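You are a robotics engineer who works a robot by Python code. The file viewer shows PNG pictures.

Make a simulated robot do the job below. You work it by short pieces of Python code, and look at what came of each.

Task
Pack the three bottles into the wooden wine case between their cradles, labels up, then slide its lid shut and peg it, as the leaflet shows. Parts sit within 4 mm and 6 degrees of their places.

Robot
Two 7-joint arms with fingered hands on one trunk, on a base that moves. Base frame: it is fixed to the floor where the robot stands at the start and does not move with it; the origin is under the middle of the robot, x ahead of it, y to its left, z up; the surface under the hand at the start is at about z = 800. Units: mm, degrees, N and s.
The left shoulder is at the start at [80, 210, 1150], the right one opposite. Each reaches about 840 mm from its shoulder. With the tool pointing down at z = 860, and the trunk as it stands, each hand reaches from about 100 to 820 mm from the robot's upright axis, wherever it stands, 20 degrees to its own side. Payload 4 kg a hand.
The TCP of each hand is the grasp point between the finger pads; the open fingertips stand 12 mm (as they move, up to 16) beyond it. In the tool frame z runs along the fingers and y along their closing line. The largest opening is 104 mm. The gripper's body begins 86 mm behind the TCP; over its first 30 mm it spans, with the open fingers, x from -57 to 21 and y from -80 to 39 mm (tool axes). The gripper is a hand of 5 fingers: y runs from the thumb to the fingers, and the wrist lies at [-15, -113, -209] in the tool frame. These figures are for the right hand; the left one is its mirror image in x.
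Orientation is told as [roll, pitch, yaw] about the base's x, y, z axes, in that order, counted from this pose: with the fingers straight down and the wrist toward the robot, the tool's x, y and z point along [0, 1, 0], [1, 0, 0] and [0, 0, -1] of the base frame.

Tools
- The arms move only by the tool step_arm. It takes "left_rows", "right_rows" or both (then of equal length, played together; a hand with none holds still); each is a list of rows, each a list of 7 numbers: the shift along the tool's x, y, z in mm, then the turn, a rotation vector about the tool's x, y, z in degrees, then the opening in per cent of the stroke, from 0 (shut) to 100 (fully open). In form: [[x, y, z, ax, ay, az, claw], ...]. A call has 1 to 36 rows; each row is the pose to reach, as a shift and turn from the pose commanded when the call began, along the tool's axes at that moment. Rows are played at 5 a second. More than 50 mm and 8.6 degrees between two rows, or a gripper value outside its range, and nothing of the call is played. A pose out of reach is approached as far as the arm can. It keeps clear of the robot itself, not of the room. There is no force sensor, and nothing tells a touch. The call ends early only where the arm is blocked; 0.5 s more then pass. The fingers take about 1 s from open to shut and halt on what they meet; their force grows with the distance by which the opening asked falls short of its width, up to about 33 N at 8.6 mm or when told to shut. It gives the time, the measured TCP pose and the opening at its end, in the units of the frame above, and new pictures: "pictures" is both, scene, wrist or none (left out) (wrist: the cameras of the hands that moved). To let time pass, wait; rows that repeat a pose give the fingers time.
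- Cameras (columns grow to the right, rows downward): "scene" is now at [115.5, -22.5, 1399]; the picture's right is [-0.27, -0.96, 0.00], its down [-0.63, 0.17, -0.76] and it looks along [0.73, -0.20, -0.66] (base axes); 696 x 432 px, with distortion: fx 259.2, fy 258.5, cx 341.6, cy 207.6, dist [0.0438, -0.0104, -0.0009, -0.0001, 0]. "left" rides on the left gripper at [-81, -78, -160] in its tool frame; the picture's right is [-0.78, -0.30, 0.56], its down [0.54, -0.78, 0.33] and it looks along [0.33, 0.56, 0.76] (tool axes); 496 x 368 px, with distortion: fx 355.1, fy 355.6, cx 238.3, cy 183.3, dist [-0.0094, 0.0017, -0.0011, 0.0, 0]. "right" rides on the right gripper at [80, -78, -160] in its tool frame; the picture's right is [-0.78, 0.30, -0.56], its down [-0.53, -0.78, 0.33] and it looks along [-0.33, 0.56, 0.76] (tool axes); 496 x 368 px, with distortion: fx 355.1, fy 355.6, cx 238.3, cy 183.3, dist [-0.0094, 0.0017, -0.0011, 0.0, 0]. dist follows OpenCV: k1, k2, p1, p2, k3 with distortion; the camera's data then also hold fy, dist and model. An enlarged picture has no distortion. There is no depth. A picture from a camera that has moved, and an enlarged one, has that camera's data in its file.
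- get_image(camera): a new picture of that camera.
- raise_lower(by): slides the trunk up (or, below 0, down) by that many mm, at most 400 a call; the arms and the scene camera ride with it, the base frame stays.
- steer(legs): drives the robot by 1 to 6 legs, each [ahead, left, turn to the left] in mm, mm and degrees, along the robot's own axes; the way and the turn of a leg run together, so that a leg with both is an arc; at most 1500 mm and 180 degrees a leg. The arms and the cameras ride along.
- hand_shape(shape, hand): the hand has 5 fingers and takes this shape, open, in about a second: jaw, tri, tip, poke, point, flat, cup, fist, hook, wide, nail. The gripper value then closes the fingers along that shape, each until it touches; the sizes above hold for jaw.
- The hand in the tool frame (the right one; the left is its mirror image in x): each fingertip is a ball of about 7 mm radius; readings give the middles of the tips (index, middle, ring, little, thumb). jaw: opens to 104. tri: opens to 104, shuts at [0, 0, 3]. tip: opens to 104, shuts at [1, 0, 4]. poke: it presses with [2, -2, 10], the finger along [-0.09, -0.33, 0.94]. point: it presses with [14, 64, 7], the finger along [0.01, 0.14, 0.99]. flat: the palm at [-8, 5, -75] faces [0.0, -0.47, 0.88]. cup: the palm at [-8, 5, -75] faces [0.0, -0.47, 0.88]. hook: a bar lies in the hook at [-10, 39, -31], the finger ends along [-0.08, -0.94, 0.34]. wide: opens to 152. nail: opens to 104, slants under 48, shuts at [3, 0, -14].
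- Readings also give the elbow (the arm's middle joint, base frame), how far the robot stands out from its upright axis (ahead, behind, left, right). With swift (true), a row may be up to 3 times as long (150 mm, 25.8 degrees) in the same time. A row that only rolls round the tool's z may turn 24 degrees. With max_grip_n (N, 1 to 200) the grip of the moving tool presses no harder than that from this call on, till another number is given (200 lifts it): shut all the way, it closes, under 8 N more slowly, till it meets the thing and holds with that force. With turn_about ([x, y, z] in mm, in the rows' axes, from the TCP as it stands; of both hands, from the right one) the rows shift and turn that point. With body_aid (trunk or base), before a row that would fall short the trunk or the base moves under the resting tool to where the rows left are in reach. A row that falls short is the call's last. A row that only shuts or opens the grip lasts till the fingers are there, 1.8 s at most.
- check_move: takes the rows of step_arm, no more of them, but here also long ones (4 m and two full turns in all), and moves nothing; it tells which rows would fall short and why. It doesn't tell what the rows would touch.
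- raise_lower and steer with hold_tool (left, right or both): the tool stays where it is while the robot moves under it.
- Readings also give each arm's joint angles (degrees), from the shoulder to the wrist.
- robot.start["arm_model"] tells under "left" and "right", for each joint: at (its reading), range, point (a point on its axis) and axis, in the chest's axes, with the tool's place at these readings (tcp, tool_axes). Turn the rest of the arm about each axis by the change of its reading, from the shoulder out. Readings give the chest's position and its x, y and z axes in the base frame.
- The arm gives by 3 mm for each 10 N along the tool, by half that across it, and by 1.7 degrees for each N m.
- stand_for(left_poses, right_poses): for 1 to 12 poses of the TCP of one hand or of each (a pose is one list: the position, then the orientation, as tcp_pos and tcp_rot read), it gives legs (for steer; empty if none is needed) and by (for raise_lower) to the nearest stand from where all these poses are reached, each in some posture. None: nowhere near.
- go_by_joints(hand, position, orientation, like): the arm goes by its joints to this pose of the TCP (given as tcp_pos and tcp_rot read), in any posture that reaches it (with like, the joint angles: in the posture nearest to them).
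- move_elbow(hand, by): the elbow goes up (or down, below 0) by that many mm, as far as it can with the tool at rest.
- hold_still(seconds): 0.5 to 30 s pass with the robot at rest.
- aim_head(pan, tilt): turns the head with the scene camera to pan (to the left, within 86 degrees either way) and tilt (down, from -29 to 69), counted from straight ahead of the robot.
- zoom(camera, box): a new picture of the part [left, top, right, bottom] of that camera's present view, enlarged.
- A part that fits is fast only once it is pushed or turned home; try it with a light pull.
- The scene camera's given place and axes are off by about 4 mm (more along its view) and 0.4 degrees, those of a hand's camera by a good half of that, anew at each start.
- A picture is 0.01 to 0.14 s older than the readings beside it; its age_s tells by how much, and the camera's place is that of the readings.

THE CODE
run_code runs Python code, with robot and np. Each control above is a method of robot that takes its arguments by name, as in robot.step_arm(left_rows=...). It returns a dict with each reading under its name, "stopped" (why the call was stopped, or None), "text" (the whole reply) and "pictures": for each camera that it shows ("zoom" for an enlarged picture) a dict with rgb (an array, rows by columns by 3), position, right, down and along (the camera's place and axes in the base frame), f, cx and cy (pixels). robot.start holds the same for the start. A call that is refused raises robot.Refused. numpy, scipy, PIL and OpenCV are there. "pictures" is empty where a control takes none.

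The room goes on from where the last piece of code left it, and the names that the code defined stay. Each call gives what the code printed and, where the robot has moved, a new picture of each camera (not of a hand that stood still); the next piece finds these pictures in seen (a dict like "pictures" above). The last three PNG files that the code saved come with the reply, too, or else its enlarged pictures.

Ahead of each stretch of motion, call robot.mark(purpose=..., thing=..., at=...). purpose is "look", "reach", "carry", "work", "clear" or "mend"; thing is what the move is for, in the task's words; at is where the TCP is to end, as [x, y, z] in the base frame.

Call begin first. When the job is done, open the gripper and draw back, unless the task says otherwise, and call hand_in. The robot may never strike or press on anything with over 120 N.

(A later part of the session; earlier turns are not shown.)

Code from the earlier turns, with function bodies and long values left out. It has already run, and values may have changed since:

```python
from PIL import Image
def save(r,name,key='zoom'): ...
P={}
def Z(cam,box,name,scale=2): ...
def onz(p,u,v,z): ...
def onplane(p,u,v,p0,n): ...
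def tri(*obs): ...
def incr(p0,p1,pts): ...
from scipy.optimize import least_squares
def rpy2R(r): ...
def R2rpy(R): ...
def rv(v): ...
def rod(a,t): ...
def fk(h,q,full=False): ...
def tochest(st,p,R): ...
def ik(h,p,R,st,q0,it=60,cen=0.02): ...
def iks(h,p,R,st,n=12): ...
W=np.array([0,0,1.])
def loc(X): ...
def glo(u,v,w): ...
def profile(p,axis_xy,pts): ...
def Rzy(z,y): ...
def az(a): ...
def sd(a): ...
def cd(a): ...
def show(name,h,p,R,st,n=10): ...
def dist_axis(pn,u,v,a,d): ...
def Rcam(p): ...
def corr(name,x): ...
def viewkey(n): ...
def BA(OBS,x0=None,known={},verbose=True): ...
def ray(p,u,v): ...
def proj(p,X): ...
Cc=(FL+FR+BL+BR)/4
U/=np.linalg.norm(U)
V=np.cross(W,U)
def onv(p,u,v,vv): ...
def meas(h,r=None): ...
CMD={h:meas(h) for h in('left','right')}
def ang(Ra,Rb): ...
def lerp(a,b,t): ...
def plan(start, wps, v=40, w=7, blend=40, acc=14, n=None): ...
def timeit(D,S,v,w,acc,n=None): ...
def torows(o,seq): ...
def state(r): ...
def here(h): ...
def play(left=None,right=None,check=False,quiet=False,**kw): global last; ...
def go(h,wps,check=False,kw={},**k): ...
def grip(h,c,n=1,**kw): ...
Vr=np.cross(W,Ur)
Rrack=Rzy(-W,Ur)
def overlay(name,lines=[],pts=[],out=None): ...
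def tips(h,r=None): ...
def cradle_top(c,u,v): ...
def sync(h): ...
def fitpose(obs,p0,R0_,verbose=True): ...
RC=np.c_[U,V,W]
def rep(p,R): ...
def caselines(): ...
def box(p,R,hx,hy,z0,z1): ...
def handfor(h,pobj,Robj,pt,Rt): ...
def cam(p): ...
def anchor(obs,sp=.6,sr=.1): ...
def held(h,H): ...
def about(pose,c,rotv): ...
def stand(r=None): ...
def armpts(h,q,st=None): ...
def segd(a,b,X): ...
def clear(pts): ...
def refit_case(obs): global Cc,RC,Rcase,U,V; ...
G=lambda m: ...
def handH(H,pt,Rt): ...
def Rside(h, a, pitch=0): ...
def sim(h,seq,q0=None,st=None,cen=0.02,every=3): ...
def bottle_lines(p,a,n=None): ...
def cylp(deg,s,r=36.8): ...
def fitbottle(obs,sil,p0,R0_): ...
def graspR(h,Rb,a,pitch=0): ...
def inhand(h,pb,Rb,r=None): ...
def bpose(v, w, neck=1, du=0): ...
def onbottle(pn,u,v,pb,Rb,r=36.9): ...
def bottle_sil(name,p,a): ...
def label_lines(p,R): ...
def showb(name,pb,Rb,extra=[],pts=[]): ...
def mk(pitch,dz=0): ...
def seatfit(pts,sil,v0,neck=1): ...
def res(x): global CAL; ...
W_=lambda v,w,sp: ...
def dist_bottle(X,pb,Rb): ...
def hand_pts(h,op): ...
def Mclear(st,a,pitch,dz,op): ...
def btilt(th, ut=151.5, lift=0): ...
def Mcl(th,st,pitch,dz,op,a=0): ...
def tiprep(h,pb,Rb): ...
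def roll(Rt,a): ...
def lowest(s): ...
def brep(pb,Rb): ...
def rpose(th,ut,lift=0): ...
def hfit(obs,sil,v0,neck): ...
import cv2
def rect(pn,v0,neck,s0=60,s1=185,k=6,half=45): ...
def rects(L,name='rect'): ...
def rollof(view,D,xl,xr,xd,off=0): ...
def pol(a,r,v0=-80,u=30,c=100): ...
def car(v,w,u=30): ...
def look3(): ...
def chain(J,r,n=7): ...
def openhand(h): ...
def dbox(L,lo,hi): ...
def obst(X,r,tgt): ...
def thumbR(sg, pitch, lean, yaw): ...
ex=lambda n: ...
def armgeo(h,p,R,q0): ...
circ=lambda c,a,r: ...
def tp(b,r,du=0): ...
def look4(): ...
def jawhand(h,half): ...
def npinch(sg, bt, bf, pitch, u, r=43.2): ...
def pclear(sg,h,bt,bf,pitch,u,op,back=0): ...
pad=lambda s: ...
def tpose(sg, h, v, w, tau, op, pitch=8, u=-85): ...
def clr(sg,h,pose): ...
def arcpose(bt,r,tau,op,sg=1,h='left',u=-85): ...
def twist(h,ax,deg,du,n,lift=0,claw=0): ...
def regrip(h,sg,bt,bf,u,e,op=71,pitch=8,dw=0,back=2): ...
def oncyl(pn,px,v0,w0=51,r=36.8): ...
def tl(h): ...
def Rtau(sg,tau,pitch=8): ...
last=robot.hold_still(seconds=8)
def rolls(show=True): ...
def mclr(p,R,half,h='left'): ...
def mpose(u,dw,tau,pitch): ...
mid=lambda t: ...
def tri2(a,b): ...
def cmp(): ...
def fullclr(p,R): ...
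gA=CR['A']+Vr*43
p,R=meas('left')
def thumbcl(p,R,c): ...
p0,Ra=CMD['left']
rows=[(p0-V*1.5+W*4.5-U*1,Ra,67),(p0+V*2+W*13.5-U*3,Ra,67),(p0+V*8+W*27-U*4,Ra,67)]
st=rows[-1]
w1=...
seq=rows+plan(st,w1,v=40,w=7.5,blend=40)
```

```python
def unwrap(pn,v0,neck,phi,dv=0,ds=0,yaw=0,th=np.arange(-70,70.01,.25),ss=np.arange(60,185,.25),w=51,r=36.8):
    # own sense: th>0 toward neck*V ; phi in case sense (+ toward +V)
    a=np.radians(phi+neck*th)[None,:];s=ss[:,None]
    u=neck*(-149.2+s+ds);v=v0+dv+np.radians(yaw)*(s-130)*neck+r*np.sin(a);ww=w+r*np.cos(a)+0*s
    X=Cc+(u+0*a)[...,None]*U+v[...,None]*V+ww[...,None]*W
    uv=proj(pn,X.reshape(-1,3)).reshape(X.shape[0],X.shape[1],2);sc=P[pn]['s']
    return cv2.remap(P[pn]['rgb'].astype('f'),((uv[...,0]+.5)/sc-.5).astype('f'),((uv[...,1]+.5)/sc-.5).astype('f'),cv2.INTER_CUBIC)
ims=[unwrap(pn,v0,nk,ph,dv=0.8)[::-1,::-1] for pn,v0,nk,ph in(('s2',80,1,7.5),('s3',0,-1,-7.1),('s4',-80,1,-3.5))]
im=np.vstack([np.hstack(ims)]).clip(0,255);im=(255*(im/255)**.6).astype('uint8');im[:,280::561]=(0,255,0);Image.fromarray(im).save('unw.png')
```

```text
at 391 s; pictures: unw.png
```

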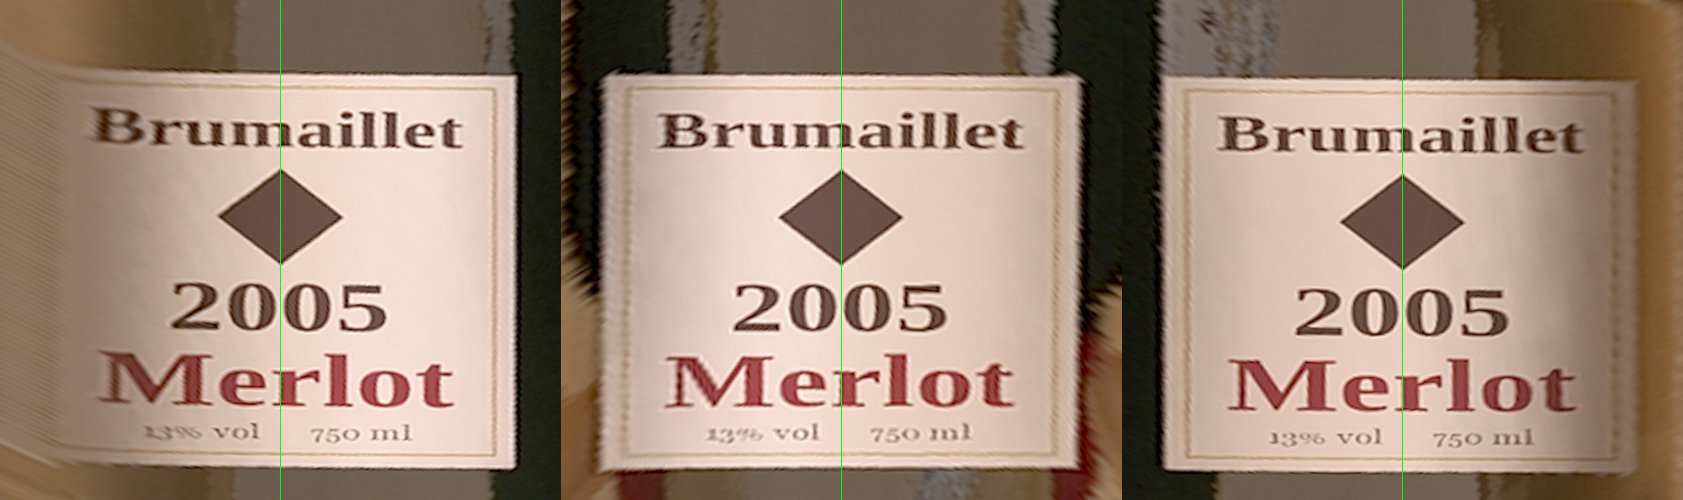

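```python
import linecache
fn=twist.__code__.co_filename;print(fn, mpose.__code__.co_filename, rolls.__code__.co_filename, unwrap.__code__.co_filename)
import re
pre=re.sub(r'\d+.*$','',fn)
ks=[k for k in linecache.cache if k.startswith(pre)]
print(len(ks),ks[-5:])
```

```text
code172 code203 code200 code232
234 ['code229', 'code230', 'code231', 'code232', 'code233']
at 391 s; pictures: none, as the robot has not moved
```

```python
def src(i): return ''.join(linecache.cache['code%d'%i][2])
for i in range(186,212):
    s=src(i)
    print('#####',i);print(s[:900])
```

```text
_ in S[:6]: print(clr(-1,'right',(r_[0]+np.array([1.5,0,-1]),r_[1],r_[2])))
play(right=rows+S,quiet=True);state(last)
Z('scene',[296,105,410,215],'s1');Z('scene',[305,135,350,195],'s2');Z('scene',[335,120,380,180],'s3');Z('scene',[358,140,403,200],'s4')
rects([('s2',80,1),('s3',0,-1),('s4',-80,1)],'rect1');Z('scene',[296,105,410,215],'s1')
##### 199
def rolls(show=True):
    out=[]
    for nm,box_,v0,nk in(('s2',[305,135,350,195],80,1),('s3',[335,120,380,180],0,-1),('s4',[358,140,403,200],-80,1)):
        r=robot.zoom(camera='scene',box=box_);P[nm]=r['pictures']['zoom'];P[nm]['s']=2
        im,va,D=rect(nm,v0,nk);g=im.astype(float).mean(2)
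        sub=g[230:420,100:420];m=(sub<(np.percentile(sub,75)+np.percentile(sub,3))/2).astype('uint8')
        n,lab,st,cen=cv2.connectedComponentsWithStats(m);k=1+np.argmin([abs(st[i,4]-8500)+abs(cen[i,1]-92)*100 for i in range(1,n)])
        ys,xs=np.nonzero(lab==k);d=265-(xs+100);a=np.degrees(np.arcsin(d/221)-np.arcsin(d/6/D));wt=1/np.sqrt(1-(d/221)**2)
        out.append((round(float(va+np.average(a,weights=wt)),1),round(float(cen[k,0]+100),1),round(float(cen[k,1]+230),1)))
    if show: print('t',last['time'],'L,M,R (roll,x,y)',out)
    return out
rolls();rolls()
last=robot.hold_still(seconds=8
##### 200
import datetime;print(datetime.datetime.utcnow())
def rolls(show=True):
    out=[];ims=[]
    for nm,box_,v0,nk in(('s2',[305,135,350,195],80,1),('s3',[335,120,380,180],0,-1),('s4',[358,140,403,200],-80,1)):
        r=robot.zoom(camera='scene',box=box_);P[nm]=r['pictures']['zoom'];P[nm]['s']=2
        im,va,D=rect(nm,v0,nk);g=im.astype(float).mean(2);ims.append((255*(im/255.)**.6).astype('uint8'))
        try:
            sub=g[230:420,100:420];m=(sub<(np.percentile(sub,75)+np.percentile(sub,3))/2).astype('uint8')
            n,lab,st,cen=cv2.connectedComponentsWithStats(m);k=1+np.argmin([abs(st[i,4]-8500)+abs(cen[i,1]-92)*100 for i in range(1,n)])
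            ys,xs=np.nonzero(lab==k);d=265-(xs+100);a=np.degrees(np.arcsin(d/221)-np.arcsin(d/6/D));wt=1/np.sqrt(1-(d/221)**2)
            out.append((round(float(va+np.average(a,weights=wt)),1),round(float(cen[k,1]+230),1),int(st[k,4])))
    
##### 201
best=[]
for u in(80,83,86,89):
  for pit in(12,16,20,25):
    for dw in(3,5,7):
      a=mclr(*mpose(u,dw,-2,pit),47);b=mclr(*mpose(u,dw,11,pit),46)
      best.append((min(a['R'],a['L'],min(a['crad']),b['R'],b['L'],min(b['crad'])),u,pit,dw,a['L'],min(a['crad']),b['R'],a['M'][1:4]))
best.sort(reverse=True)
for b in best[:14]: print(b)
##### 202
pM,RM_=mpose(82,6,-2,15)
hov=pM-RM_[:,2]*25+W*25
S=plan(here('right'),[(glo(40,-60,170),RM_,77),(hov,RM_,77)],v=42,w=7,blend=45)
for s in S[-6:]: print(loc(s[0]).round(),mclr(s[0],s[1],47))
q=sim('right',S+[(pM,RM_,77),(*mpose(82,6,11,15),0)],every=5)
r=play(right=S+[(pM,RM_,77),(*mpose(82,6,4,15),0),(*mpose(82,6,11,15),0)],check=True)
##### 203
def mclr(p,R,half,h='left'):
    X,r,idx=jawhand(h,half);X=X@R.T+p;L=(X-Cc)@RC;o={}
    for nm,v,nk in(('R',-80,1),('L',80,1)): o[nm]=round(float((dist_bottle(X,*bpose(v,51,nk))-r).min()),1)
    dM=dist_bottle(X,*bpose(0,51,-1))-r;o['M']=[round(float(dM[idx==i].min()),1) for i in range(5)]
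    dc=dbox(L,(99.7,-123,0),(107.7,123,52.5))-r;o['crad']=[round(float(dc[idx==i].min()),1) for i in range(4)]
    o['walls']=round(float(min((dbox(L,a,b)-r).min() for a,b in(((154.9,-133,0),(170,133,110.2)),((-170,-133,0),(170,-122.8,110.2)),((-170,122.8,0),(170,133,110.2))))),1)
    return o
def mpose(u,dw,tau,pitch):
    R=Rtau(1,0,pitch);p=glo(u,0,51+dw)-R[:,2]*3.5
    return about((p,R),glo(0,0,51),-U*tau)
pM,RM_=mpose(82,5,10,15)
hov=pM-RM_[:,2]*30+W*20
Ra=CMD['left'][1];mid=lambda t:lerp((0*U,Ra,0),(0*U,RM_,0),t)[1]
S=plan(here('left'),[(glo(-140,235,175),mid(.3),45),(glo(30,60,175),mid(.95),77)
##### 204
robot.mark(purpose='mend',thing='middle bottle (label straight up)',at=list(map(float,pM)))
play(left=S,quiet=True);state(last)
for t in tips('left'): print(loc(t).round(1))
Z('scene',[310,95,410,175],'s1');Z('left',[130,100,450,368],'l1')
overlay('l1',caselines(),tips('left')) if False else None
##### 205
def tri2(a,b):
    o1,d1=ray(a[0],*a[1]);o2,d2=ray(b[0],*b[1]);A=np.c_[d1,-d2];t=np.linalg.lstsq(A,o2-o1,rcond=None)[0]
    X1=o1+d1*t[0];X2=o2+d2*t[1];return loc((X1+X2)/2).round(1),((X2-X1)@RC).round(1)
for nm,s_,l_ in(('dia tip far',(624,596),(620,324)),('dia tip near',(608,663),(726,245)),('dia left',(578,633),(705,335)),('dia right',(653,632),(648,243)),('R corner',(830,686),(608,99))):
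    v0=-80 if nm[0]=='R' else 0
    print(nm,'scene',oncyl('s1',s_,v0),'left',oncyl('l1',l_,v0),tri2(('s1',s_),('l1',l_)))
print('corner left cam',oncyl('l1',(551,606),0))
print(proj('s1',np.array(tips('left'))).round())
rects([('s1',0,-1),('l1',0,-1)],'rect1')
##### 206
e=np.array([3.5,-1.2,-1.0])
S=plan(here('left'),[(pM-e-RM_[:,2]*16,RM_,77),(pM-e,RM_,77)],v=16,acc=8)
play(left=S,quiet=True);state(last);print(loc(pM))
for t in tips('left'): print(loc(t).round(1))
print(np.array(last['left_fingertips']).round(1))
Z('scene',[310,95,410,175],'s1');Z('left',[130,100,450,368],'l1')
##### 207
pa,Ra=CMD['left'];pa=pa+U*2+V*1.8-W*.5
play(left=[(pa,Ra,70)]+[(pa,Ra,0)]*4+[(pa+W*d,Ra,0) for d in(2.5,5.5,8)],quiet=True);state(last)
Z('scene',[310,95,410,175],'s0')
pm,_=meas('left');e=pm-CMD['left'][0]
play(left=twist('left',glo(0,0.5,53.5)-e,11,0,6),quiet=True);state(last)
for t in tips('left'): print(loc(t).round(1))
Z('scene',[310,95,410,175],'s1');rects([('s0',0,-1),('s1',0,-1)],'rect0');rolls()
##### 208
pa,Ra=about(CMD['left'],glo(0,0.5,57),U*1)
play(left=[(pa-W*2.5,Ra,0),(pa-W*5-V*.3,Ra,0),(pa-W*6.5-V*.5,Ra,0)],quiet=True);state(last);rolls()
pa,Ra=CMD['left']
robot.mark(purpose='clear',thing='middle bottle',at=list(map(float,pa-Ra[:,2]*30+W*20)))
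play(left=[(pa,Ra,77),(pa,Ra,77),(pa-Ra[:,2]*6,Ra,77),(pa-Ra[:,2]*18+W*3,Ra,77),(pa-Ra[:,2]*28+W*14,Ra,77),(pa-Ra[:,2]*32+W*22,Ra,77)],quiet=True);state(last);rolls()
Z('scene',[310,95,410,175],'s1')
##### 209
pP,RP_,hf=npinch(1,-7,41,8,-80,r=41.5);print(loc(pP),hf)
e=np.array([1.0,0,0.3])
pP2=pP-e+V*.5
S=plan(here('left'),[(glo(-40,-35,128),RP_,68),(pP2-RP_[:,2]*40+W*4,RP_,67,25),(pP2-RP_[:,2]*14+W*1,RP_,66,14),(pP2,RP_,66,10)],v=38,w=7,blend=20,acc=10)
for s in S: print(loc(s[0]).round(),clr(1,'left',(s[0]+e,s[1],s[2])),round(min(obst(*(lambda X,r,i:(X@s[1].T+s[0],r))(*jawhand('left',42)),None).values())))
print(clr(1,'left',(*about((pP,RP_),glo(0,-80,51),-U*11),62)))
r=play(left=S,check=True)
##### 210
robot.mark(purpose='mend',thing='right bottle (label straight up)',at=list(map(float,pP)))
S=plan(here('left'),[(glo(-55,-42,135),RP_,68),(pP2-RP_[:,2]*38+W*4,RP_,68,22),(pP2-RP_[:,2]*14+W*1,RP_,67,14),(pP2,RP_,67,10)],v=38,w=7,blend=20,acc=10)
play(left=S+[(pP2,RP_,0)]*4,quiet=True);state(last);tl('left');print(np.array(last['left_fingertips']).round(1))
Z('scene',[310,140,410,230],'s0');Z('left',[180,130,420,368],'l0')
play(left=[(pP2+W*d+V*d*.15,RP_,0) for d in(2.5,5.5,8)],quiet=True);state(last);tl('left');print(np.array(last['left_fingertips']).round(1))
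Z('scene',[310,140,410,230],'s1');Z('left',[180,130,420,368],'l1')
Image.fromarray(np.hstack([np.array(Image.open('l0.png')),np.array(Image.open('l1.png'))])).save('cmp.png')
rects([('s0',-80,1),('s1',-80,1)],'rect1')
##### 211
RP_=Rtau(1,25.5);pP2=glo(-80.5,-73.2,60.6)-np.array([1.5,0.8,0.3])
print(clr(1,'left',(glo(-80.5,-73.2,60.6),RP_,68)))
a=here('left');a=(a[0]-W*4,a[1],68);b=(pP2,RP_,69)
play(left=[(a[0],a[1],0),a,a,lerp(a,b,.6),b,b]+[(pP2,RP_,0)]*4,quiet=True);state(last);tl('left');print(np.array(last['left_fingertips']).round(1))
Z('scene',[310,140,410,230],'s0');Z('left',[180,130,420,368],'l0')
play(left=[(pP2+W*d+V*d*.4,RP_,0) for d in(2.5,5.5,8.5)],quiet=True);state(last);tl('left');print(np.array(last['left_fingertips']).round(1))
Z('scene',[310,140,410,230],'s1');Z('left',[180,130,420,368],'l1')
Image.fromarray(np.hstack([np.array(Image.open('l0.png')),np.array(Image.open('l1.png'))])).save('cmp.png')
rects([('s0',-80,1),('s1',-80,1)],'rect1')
at 391 s; pictures: none, as the robot has not moved
```

```python
from scipy.optimize import minimize
TH=np.arange(-70,70.01,.25);SSS=np.arange(60,185,.25)
def edges_M(phi,dv):
    g=unwrap('s3',0,-1,phi,dv=dv).mean(2)
    rowsel=(SSS>110)&(SSS<160);pr=g[rowsel].mean(0)
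    def cross(i0,i1,step):
        seg=pr[i0:i1:step];hi=np.percentile(seg,85);lo=np.percentile(seg,10);h=(hi+lo)/2
        k=np.where(seg>h)[0][-1];return TH[i0+step*k]+step*.25*(seg[k]-h)/(seg[k]-seg[k+1])
    a=cross(470,560,1);b=cross(90,0,-1)
    sub=g[(SSS>118)&(SSS<144)][:,200:360];m=(np.percentile(sub,90)-sub).clip(0);m[m<m.max()*.3]=0
    return a,b,(m.sum(0)*TH[200:360]).sum()/m.sum()
s=least_squares(lambda x:(lambda e:[e[0]+e[1],e[2]])(edges_M(*x)),[-7.1,.8],diff_step=None,x_scale=[1,1],jac=lambda x:np.array([(np.array((lambda e:[e[0]+e[1],e[2]])(edges_M(*(x+d))))-np.array((lambda e:[e[0]+e[1],e[2]])(edges_M(*(x-d)))))/.4 for d in np.eye(2)*.2]).T)
print(s.x,edges_M(*s.x))
def hp(a):
    g=np.log(a[...,1].clip(5)+10);return cv2.GaussianBlur(g,(0,0),1.5)-cv2.GaussianBlur(g,(0,0),10)
REF=unwrap('s3',0,-1,s.x[0],dv=s.x[1]);REFh=hp(REF)
def labfit(pn,v0,nk,phi0,mask=None,dw=0,x0=None,show=False):
    pb,_=bpose(v0,51,nk);d=cam(pn)['position']-pb;va=np.degrees(np.arctan2(d@V,d@W))
    m=((abs(phi0+nk*TH-va)<62)&(abs(TH)<56))[None,:]&((SSS>72)&(SSS<164))[:,None]
    if mask is not None: m=m&mask
    def res(x):
        a=hp(unwrap(pn,v0,nk,x[0],dv=x[1],ds=x[2],yaw=x[3],w=51+dw))[m];b=REFh[m];return (a*(a@b)/(a@a)-b)[::3]
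    jac=lambda x:np.array([(res(x+d)-res(x-d))/(2*np.abs(d).sum()) for d in np.diag([.15,.1,.1,.1])]).T
    r=least_squares(res,x0 if x0 is not None else [phi0,.8,0,0],jac=jac,loss='soft_l1',f_scale=.1,max_nfev=25)
    return np.round(r.x,2),round(float(np.sqrt((r.fun**2).mean())),3)
print('L',labfit('s2',80,1,7.5));print('M',labfit('s3',0,-1,-7.1));print('R',labfit('s4',-80,1,-3.5,x0=[-3.5,.8,-1.3,0]))
```

```text
[-7.09  0.79] (np.float64(59.210145592689514), np.float64(-59.21012070775032), np.float64(-7.09961155177511e-06))
L (array([6.34, 1.45, 0.14, 0.1 ]), 0.066)
M (array([-7.09,  0.79,  0.  ,  0.  ]), 0.0)
R (array([-4.08,  1.1 , -1.1 ,  0.21]), 0.059)
at 391 s; pictures: none, as the robot has not moved
```

```python
RL=Rtau(-1,25.5);pL=glo(-80.5,73.6,59.8)
print(clr(-1,'right',(pL,RL,69)))
SL=plan(here('right'),[(glo(-68,-30,165),lerp(here('right'),(pL,RL,69),.8)[1],70),(pL-RL[:,2]*62+W*8,RL,69,30),(pL-RL[:,2]*34+W*3,RL,69,16),(pL-RL[:,2]*16+W*1,RL,69,12)],v=42,w=7,blend=30,acc=11)
for s_ in SL: print(loc(s_[0]).round(),clr(-1,'right',s_))
play(right=SL+[(pL,RL,69),(*about((pL,RL),glo(0,80,51),U*6),0)],check=True)
def mposeR(u,dw,tau,pitch):
    R=Rtau(-1,0,pitch);p=glo(u,0,51+dw)-R[:,2]*3.5
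    return about((p,R),glo(0,0,51),U*tau)
for tau in (10,5,0): print(tau,mclr(*mposeR(82,5,tau,15),47,h='right'))
pm_,Rm_=mposeR(82,5,8,15)
play(right=SL+[(glo(0,20,150),Rm_,77),(pm_-Rm_[:,2]*40,Rm_,77),(pm_,Rm_,77),(*mposeR(82,5,2,15),0)],check=True)
```

```text
{'M': 1.9, 'wall': 0.5, 'thumbR': 1.7, 'fingR': -2.6, 'crad': 8, 'other': 44}
[ -60. -227.  165.] {'M': 176.4, 'wall': 304.0, 'thumbR': 320.3, 'fingR': 245.5, 'crad': 132, 'other': 116}
[ -61. -210.  165.] {'M': 162.7, 'wall': 287.2, 'thumbR': 302.9, 'fingR': 230.1, 'crad': 126, 'other': 106}
[ -62. -182.  165.] {'M': 142.5, 'wall': 261.1, 'thumbR': 275.8, 'fingR': 206.7, 'crad': 120, 'other': 93}
[ -64. -145.  165.] {'M': 118.4, 'wall': 226.2, 'thumbR': 239.6, 'fingR': 176.3, 'crad': 113, 'other': 83}
[ -65. -105.  165.] {'M': 98.3, 'wall': 189.4, 'thumbR': 201.4, 'fingR': 146.1, 'crad': 96, 'other': 72}
[-67. -65. 165.] {'M': 87.0, 'wall': 153.6, 'thumbR': 164.1, 'fingR': 119.6, 'crad': 92, 'other': 54}
[-70. -29. 161.] {'M': 72.0, 'wall': 120.2, 'thumbR': 129.1, 'fingR': 96.7, 'crad': 86, 'other': 47}
[-76.  -1. 149.] {'M': 49.7, 'wall': 91.1, 'thumbR': 98.9, 'fingR': 75.4, 'crad': 73, 'other': 44}
[-83.  23. 136.] {'M': 33.4, 'wall': 64.0, 'thumbR': 70.9, 'fingR': 56.9, 'crad': 58, 'other': 48}
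[-88.  45. 122.] {'M': 23.6, 'wall': 38.6, 'thumbR': 44.7, 'fingR': 41.8, 'crad': 43, 'other': 57}
[-87.  54. 107.] {'M': 14.0, 'wall': 23.3, 'thumbR': 28.8, 'fingR': 27.8, 'crad': 28, 'other': 56}
[-85.  59.  93.] {'M': 6.9, 'wall': 15.8, 'thumbR': 18.4, 'fingR': 16.3, 'crad': 18, 'other': 55}
[-84.  64.  82.] {'M': 4.1, 'wall': 10.8, 'thumbR': 10.9, 'fingR': 8.0, 'crad': 11, 'other': 54}
[-83.  67.  75.] {'M': 3.1, 'wall': 7.3, 'thumbR': 7.0, 'fingR': 3.5, 'crad': 10, 'other': 54}
16 rows; every row is in reach
right fingertips at the last pose, as now bent (base frame): [[650.0, -49.0, 878.0], [666.0, -54.0, 880.0], [681.0, -61.0, 885.0], [692.0, -70.0, 900.0], [638.0, -129.0, 831.0]]
10 {'R': 3.0, 'L': 5.4, 'M': [3.5, 1.7, 3.7, 6.3, 13.1], 'crad': [10.7, 18.4, 8.3, 14.9], 'walls': 29.2}
5 {'R': 5.2, 'L': 4.0, 'M': [3.5, 1.7, 3.7, 6.3, 13.1], 'crad': [10.7, 17.1, 4.8, 10.9], 'walls': 29.2}
0 {'R': 7.0, 'L': 3.2, 'M': [3.5, 1.7, 3.7, 6.3, 13.1], 'crad': [11.2, 16.3, 1.8, 6.8], 'walls': 29.2}
18 rows; every row is in reach
right fingertips at the last pose, as now bent (base frame): [[793.0, -152.0, 854.0], [809.0, -156.0, 859.0], [824.0, -160.0, 867.0], [834.0, -161.0, 884.0], [777.0, -244.0, 853.0]]
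at 391 s; pictures: scene
```

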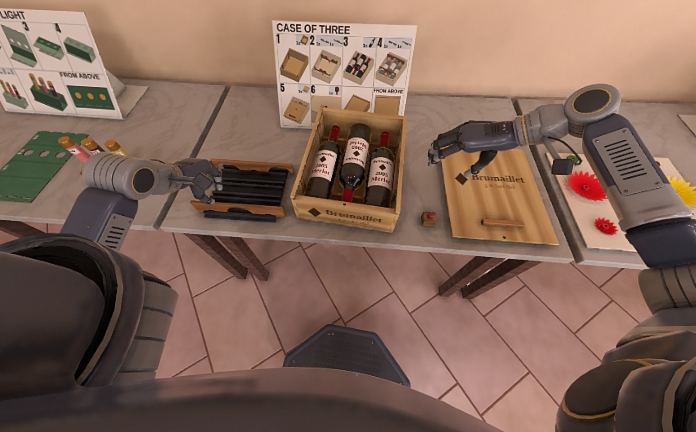

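```python
robot.mark(purpose='mend',thing='left bottle (label straight up)',at=list(map(float,pL)))
play(right=SL);tl('right')
pm,Rm=meas('right');print('err loc',(pm-CMD['right'][0])@RC)
Z('scene',[290,130,410,230],'s1');Z('right',[76,130,316,368],'r1')
```

```text
!! ["right joints allow a turn about the tool's z of: [20.0, -110.0]"]
left p [599.8 182.9 895.4] loc [-185.08  329.8    94.9 ] rpy [0.2, 0.0, -8.1] w 29.4 | err [ 1.43 -2.1  -0.4 ] [0.2, -0.03, -0.25] 
   q [102.2, 50.7, -87.4, 111.9, 47.8, -68.9, 8.5] elb [217.9, 307.9, 1011.4]
right p [641.9 -94.3 874.7] loc [-82.14  69.    74.2 ] rpy [-7.9, -25.3, 76.9] w 71.7 | err [ 1.07  2.04 -0.9 ] [-0.17, 0.13, -0.15] 
   q [14.5, 52.7, -73.5, 65.3, 101.3, -42.6, -69.4] elb [342.1, -457.4, 1016.5]
t 393.9 stopped None chest [112.3, -109.2, 1203.5]
[-88.  109.3  87.1] r 46.5 ang from inner 129.1
[-71.2 109.   90.1] r 48.7 ang from inner 126.6
[-55.1 107.1  96.4] r 52.9 ang from inner 120.8
[-41.  101.6 110.9] r 63.6 ang from inner 109.9
[-81.9  30.2  52.3] r 49.8 ang from inner 1.6
err loc [ 0.58  2.22 -0.9 ]
at 394 s; pictures: scene, right, s1.png, r1.png
```

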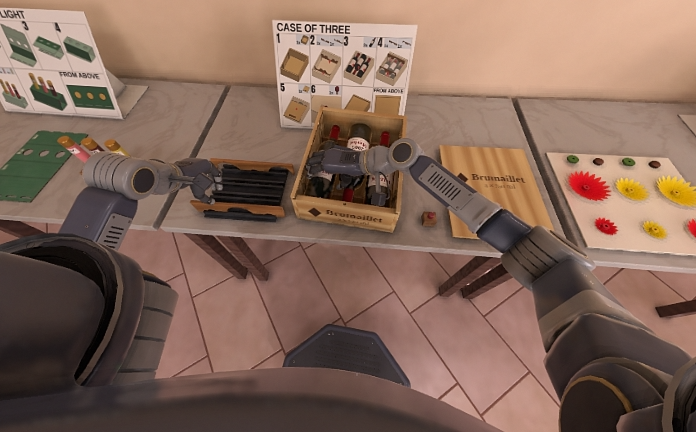

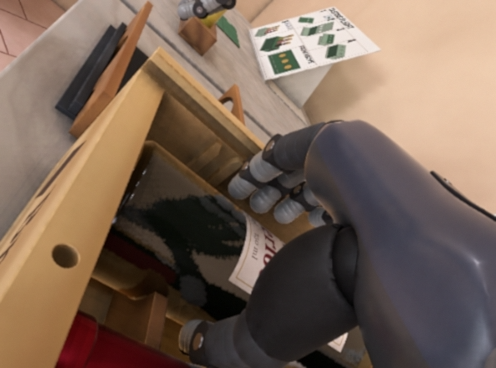

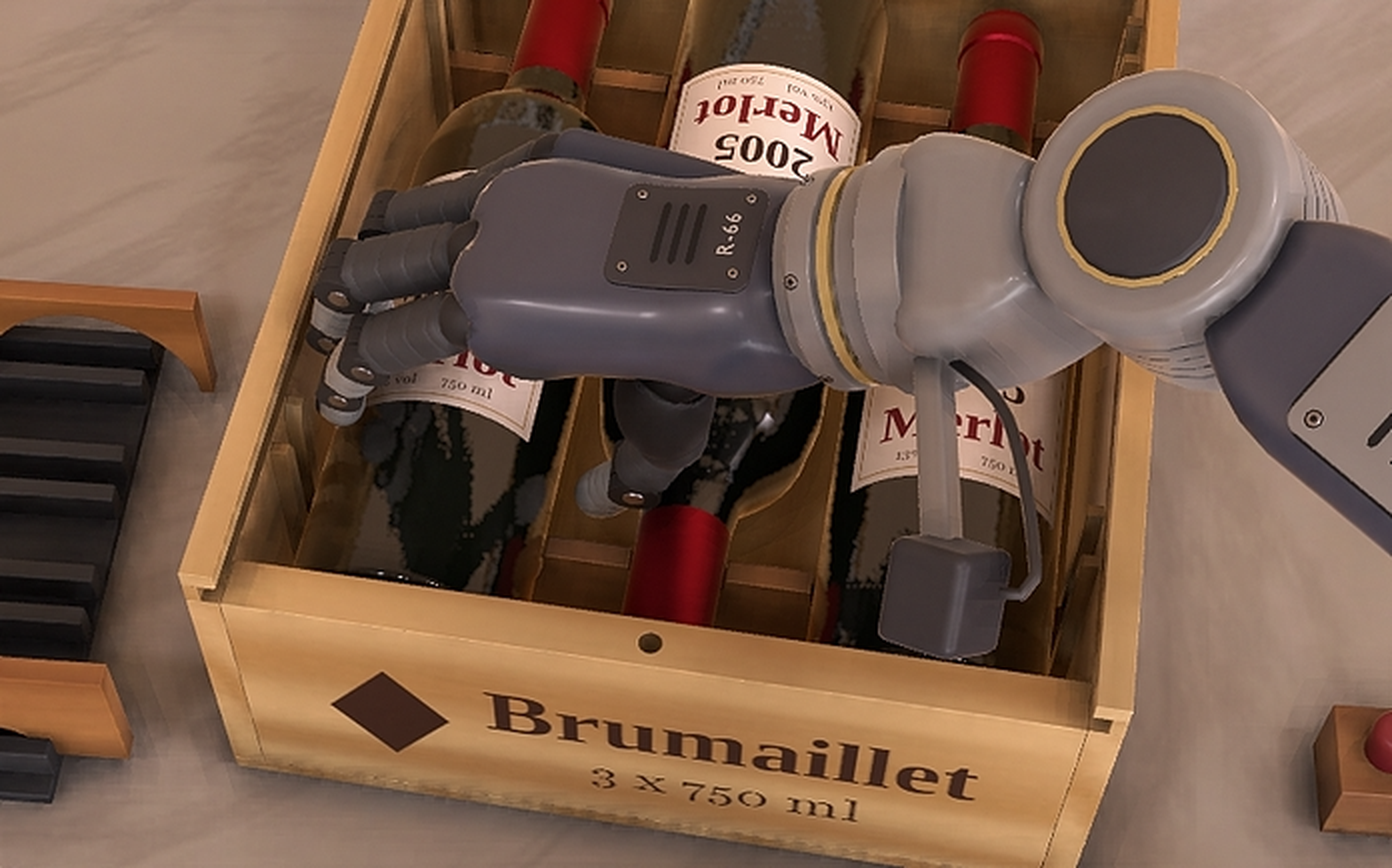

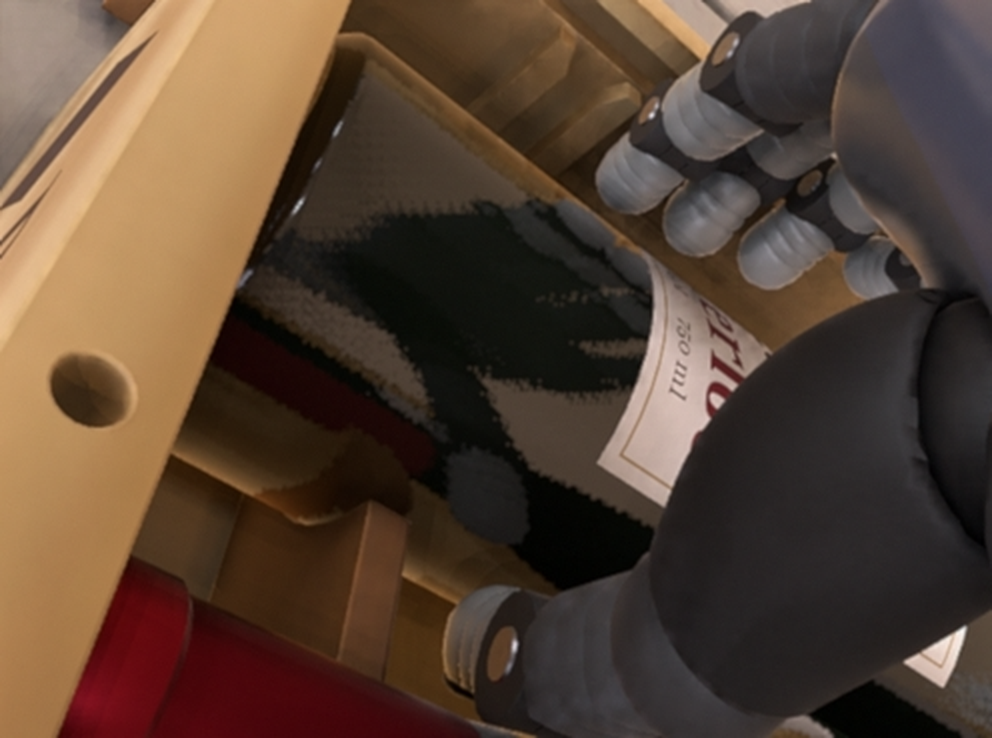

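```python
for tau,v_,w_,op in((25.5,73.6,59.8,69),(27,74,60.5,69),(27,74.5,60.5,69),(27,74.5,61,70),(28,75,61,69),(29,74,61.8,68)):
    R=Rtau(-1,tau);p=glo(-81,v_,w_)
    th=loc(p+R@[0,-38,3]);ix=loc(p+R@[6,38,3.8])
    print(tau,v_,w_,op,clr(-1,'right',(p,R,op)),'beta',round(np.degrees(np.arctan2(51-th[2],80-th[1])),1),'alpha',round(np.degrees(np.arctan2(ix[2]-51,ix[1]-80)),1),'| end',clr(-1,'right',(*about((p,R),glo(0,80,51),U*5),62)))
lab0=oncyl('r1',(599,462),80);print(lab0,oncyl('s1',(529,441),80))
```

```text
25.5 73.6 59.8 69 {'M': 2.1, 'wall': 0.5, 'thumbR': 1.7, 'fingR': -2.6, 'crad': 8, 'other': 44} beta 14.6 alpha 35.1 | end {'M': 0.9, 'wall': 6.6, 'thumbR': -1.9, 'fingR': -6.1, 'crad': 7, 'other': 31}
27 74 60.5 69 {'M': 2.2, 'wall': 1.0, 'thumbR': 0.9, 'fingR': -1.5, 'crad': 8, 'other': 42} beta 15.1 alpha 37.1 | end {'M': 0.7, 'wall': 6.8, 'thumbR': -2.7, 'fingR': -5.1, 'crad': 7, 'other': 28}
27 74.5 60.5 69 {'M': 2.6, 'wall': 0.5, 'thumbR': 0.4, 'fingR': -1.1, 'crad': 8, 'other': 42} beta 15.3 alpha 36.7 | end {'M': 1.2, 'wall': 6.3, 'thumbR': -3.2, 'fingR': -4.7, 'crad': 7, 'other': 28}
27 74.5 61 70 {'M': 2.5, 'wall': 0.2, 'thumbR': 0.8, 'fingR': -0.3, 'crad': 8, 'other': 42} beta 14.6 alpha 37.3 | end {'M': 1.4, 'wall': 6.3, 'thumbR': -3.3, 'fingR': -4.4, 'crad': 7, 'other': 29}
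28 75 61 69 {'M': 2.9, 'wall': 0.6, 'thumbR': -0.4, 'fingR': -0.3, 'crad': 8, 'other': 40} beta 15.7 alpha 37.8 | end {'M': 1.3, 'wall': 6.1, 'thumbR': -4.0, 'fingR': -3.8, 'crad': 7, 'other': 26}
29 74 61.8 68 {'M': 2.3, 'wall': 2.4, 'thumbR': -0.4, 'fingR': -0.8, 'crad': 8, 'other': 38} beta 15.1 alpha 40.5 | end {'M': 0.2, 'wall': 7.5, 'thumbR': -3.5, 'fingR': -3.9, 'crad': 7, 'other': 24}
(-80.3, -52.1) (-81.0, -49.7)
at 394 s; pictures: none, as the robot has not moved
```

```python
RL=Rtau(-1,27.5);pL=glo(-81-0.6,74.3-2.1,60.6+0.8)
a=here('right');b=(pL,RL,69)
play(right=[lerp(a,b,.4),lerp(a,b,.85),b]+[(pL,RL,0)]*4,quiet=True);state(last);tl('right');print(np.array(last['right_fingertips']).round(1))
Z('scene',[290,130,410,230],'s0');Z('right',[76,130,316,368],'r0')
m0=meas('right')
play(right=[(pL+W*d-V*d*.12,RL,0) for d in(2.5,5.5,7.5)],quiet=True);state(last);tl('right');print(np.array(last['right_fingertips']).round(1))
def cmpL():
    Z('scene',[290,130,410,230],'s1');Z('right',[76,130,316,368],'r1')
    Image.fromarray(np.hstack([np.array(Image.open('r0.png')),np.array(Image.open('r1.png'))])).save('cmp.png')
    rects([('s0',80,1),('s1',80,1)],'rect1')
cmpL()
```

```text
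!! ["right joints allow a turn about the tool's z of: [20.0, -100.0]"]
left p [599.6 182.8 895.5] loc [-185.26  329.66   95.  ] rpy [0.2, 0.0, -8.1] w 29.4 | err [ 1.23 -2.2  -0.3 ] [0.2, -0.03, -0.25] 
   q [102.1, 50.7, -87.4, 111.9, 47.8, -68.9, 8.5] elb [220.2, 308.0, 1013.2]
right p [644.2 -90.4 861.1] loc [-80.77  73.32  60.6 ] rpy [-7.9, -27.3, 77.2] w 55.1 | err [ 1.06  0.9  -0.8 ] [-0.18, 0.13, 0.15] 
   q [13.2, 50.1, -71.2, 62.5, 103.4, -42.7, -75.0] elb [337.8, -450.6, 1004.3]
t 396.1 stopped None chest [112.0, -110.7, 1204.0]
[-86.6 113.1  75.6] r 41.2 ang from inner 143.4
[-70.8 111.5  76.7] r 40.7 ang from inner 140.7
[-53.9 106.8  82.1] r 41.1 ang from inner 130.8
[-39.9  98.5  92.8] r 45.7 ang from inner 113.9
[-79.9  44.4  42.2] r 36.6 ang from inner -13.9
[[  6.4  42.2   4.1]
 [ -9.5  41.3   4.5]
 [-27.2  39.6   0. ]
 [-42.9  37.1 -11.3]
 [ -0.4 -34.1   3.2]]
!! ["right joints allow a turn about the tool's z of: [20.0, -110.0]"]
left p [600.3 183.1 895.3] loc [-184.64  330.11   94.8 ] rpy [0.2, 0.1, -8.1] w 29.4 | err [ 1.93 -1.9  -0.5 ] [0.21, 0.07, -0.25] 
   q [102.2, 50.8, -87.3, 112.0, 47.9, -69.0, 8.5] elb [217.0, 308.0, 1013.3]
right p [644.9 -92.  864.4] loc [-79.73  71.91  63.9 ] rpy [-7.7, -26.8, 77.3] w 52.9 | err [ 1.96  0.18 -5.  ] [-0.62, 0.42, 0.34] 
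   q [13.4, 50.5, -71.4, 63.2, 102.8, -42.9, -73.9] elb [338.5, -449.3, 1008.3]
t 397.2 stopped None chest [113.9, -110.4, 1203.7]
[-85.5 111.1  77.3] r 40.7 ang from inner 139.7
[-68.6 109.6  80.2] r 41.6 ang from inner 135.4
[-51.7 105.8  85. ] r 42.7 ang from inner 127.2
[-38.8  97.5  95.8] r 48.1 ang from inner 111.4
[-81.2  41.5  45.2] r 39.0 ang from inner -8.5
[[  6.3  41.    4.9]
 [-10.8  41.    3.9]
 [-28.4  39.7   0.2]
 [-42.9  37.1 -11.3]
 [  2.  -35.6   2.7]]
s0 80 view -13.1 D 598
s1 80 view -13.0 D 597
at 397 s; pictures: scene, right, r1.png, cmp.png, rect1.png
```

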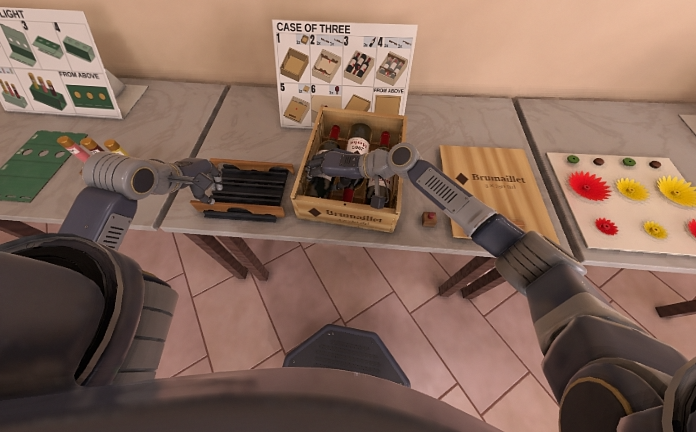

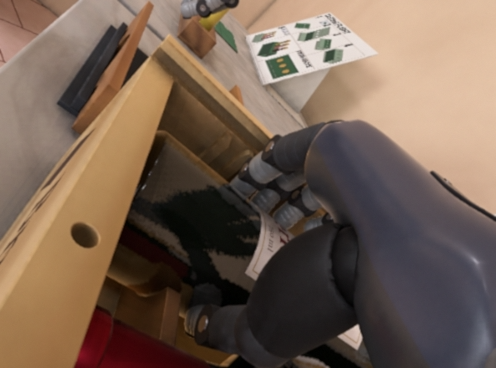

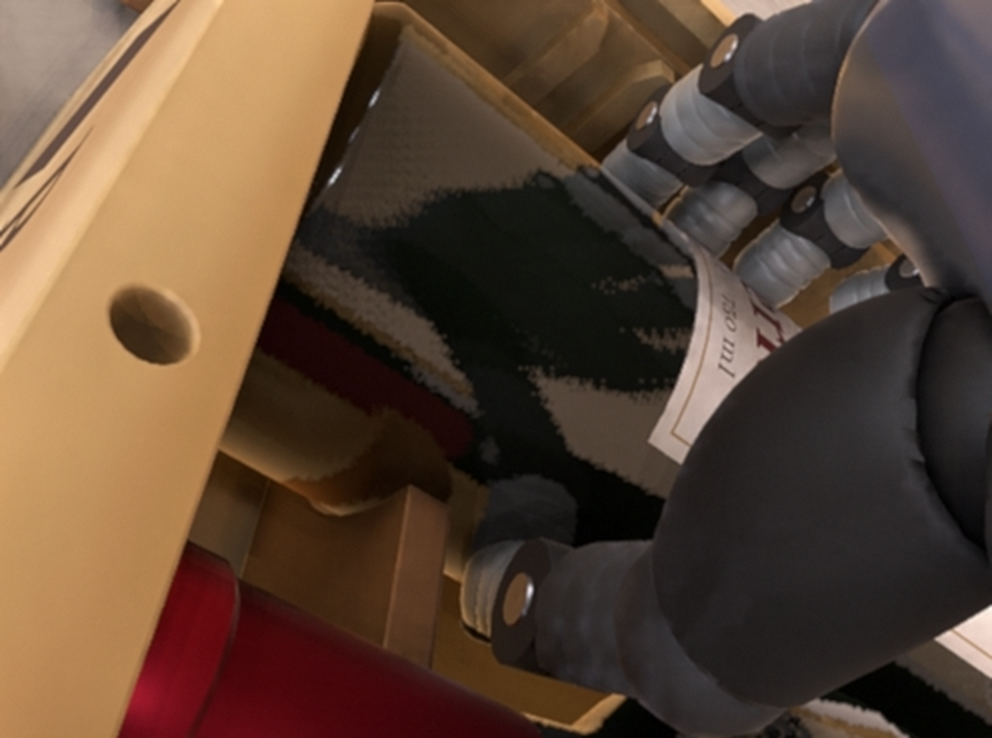

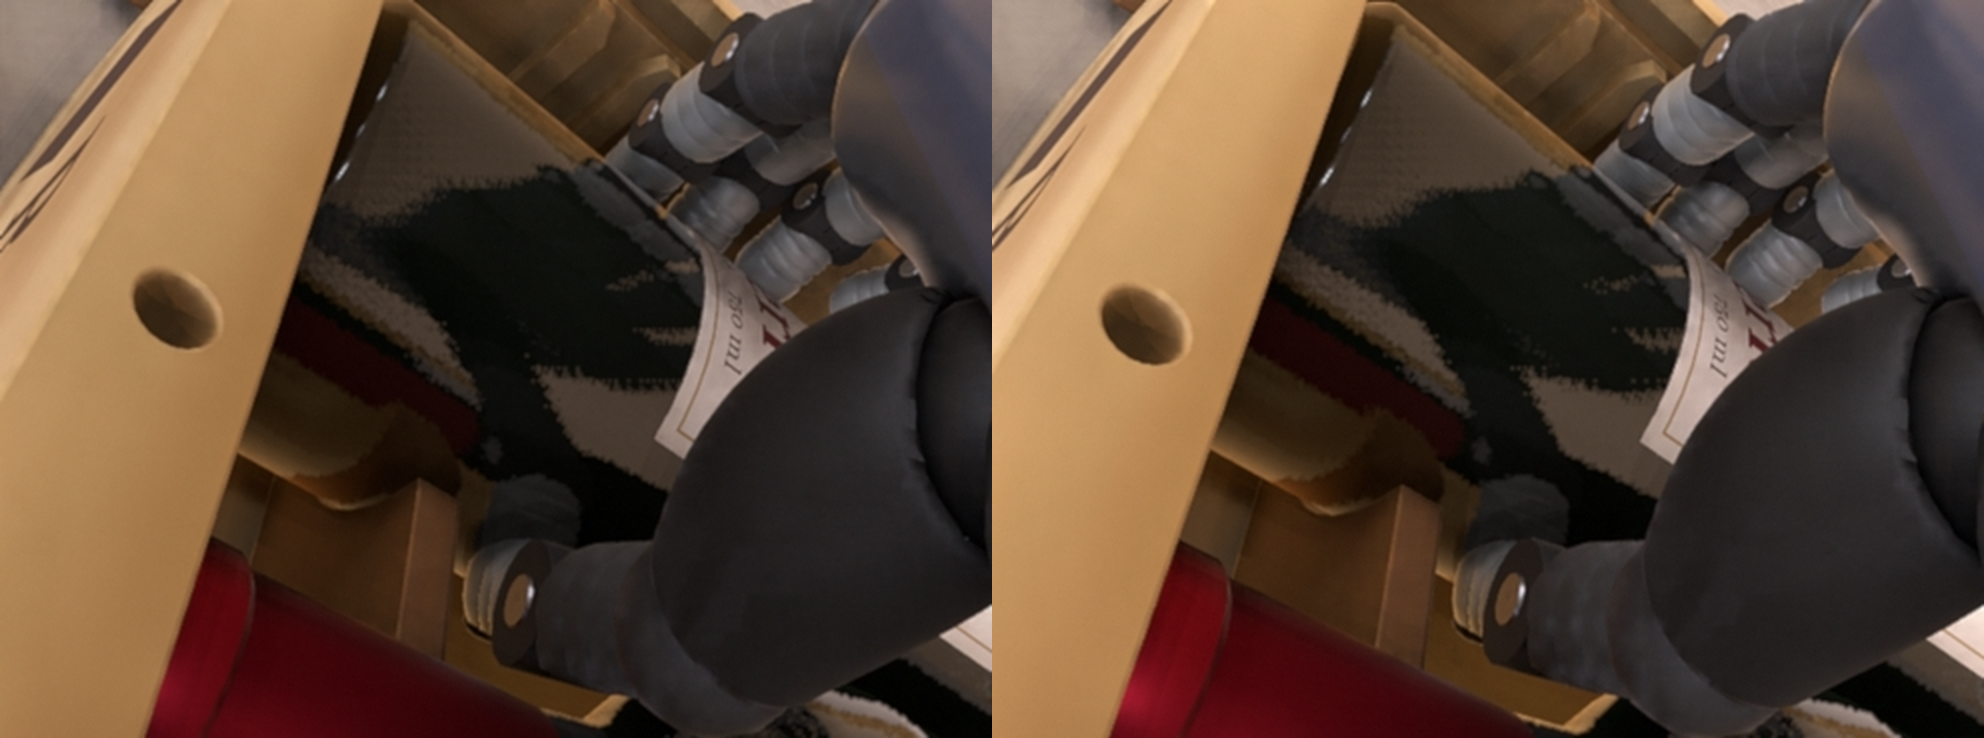

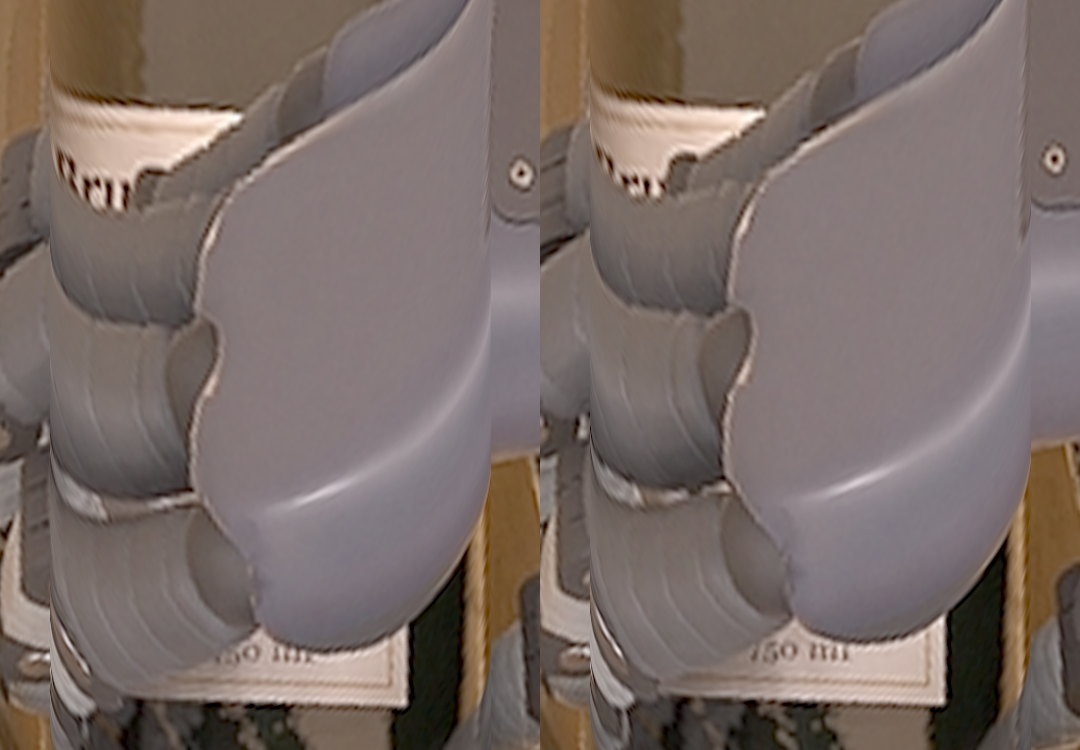

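```python
P['s0']=P['s1'];Image.open('r1.png').save('r0.png')
rows=twist('right',glo(0,80,57),5,0,4,lift=2.5)
play(right=rows,quiet=True);state(last);tl('right');print(np.array(last['right_fingertips']).round(1))
cmpL()
```

```text
!! ["right joints allow a turn about the tool's z of: [20.0, -110.0]"]
left p [600.1 182.8 895.3] loc [-184.77  329.77   94.8 ] rpy [0.2, 0.0, -8.1] w 29.4 | err [ 1.73 -2.2  -0.5 ] [0.2, -0.03, -0.25] 
   q [102.2, 50.8, -87.4, 112.0, 47.9, -68.9, 8.5] elb [217.2, 307.9, 1014.6]
right p [645.4 -94.  866.6] loc [-78.8   70.08  66.1 ] rpy [-8.0, -32.0, 77.0] w 50.7 | err [ 2.68 -0.84 -4.5 ] [-0.49, 0.11, -0.1] 
   q [14.0, 46.8, -67.4, 62.2, 106.8, -44.0, -81.3] elb [325.2, -448.0, 994.7]
t 398.2 stopped None chest [113.4, -110.8, 1203.8]
[-84.9 105.   82.5] r 40.2 ang from inner 128.4
[-67.8 104.8  84.4] r 41.6 ang from inner 126.6
[-51.3  97.3  88. ] r 40.8 ang from inner 115.0
[-37.9  92.4 100.3] r 50.8 ang from inner 104.1
[-80.5  41.5  44.7] r 39.1 ang from inner -9.2
[[  6.7  38.3   3.7]
 [-10.4  39.2   4.4]
 [-27.8  34.7  -0.3]
 [-42.9  37.1 -11.3]
 [  2.  -35.6   2.7]]
s0 80 view -13.0 D 597
s1 80 view -13.1 D 597
at 398 s; pictures: scene, right, r1.png, cmp.png, rect1.png
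```

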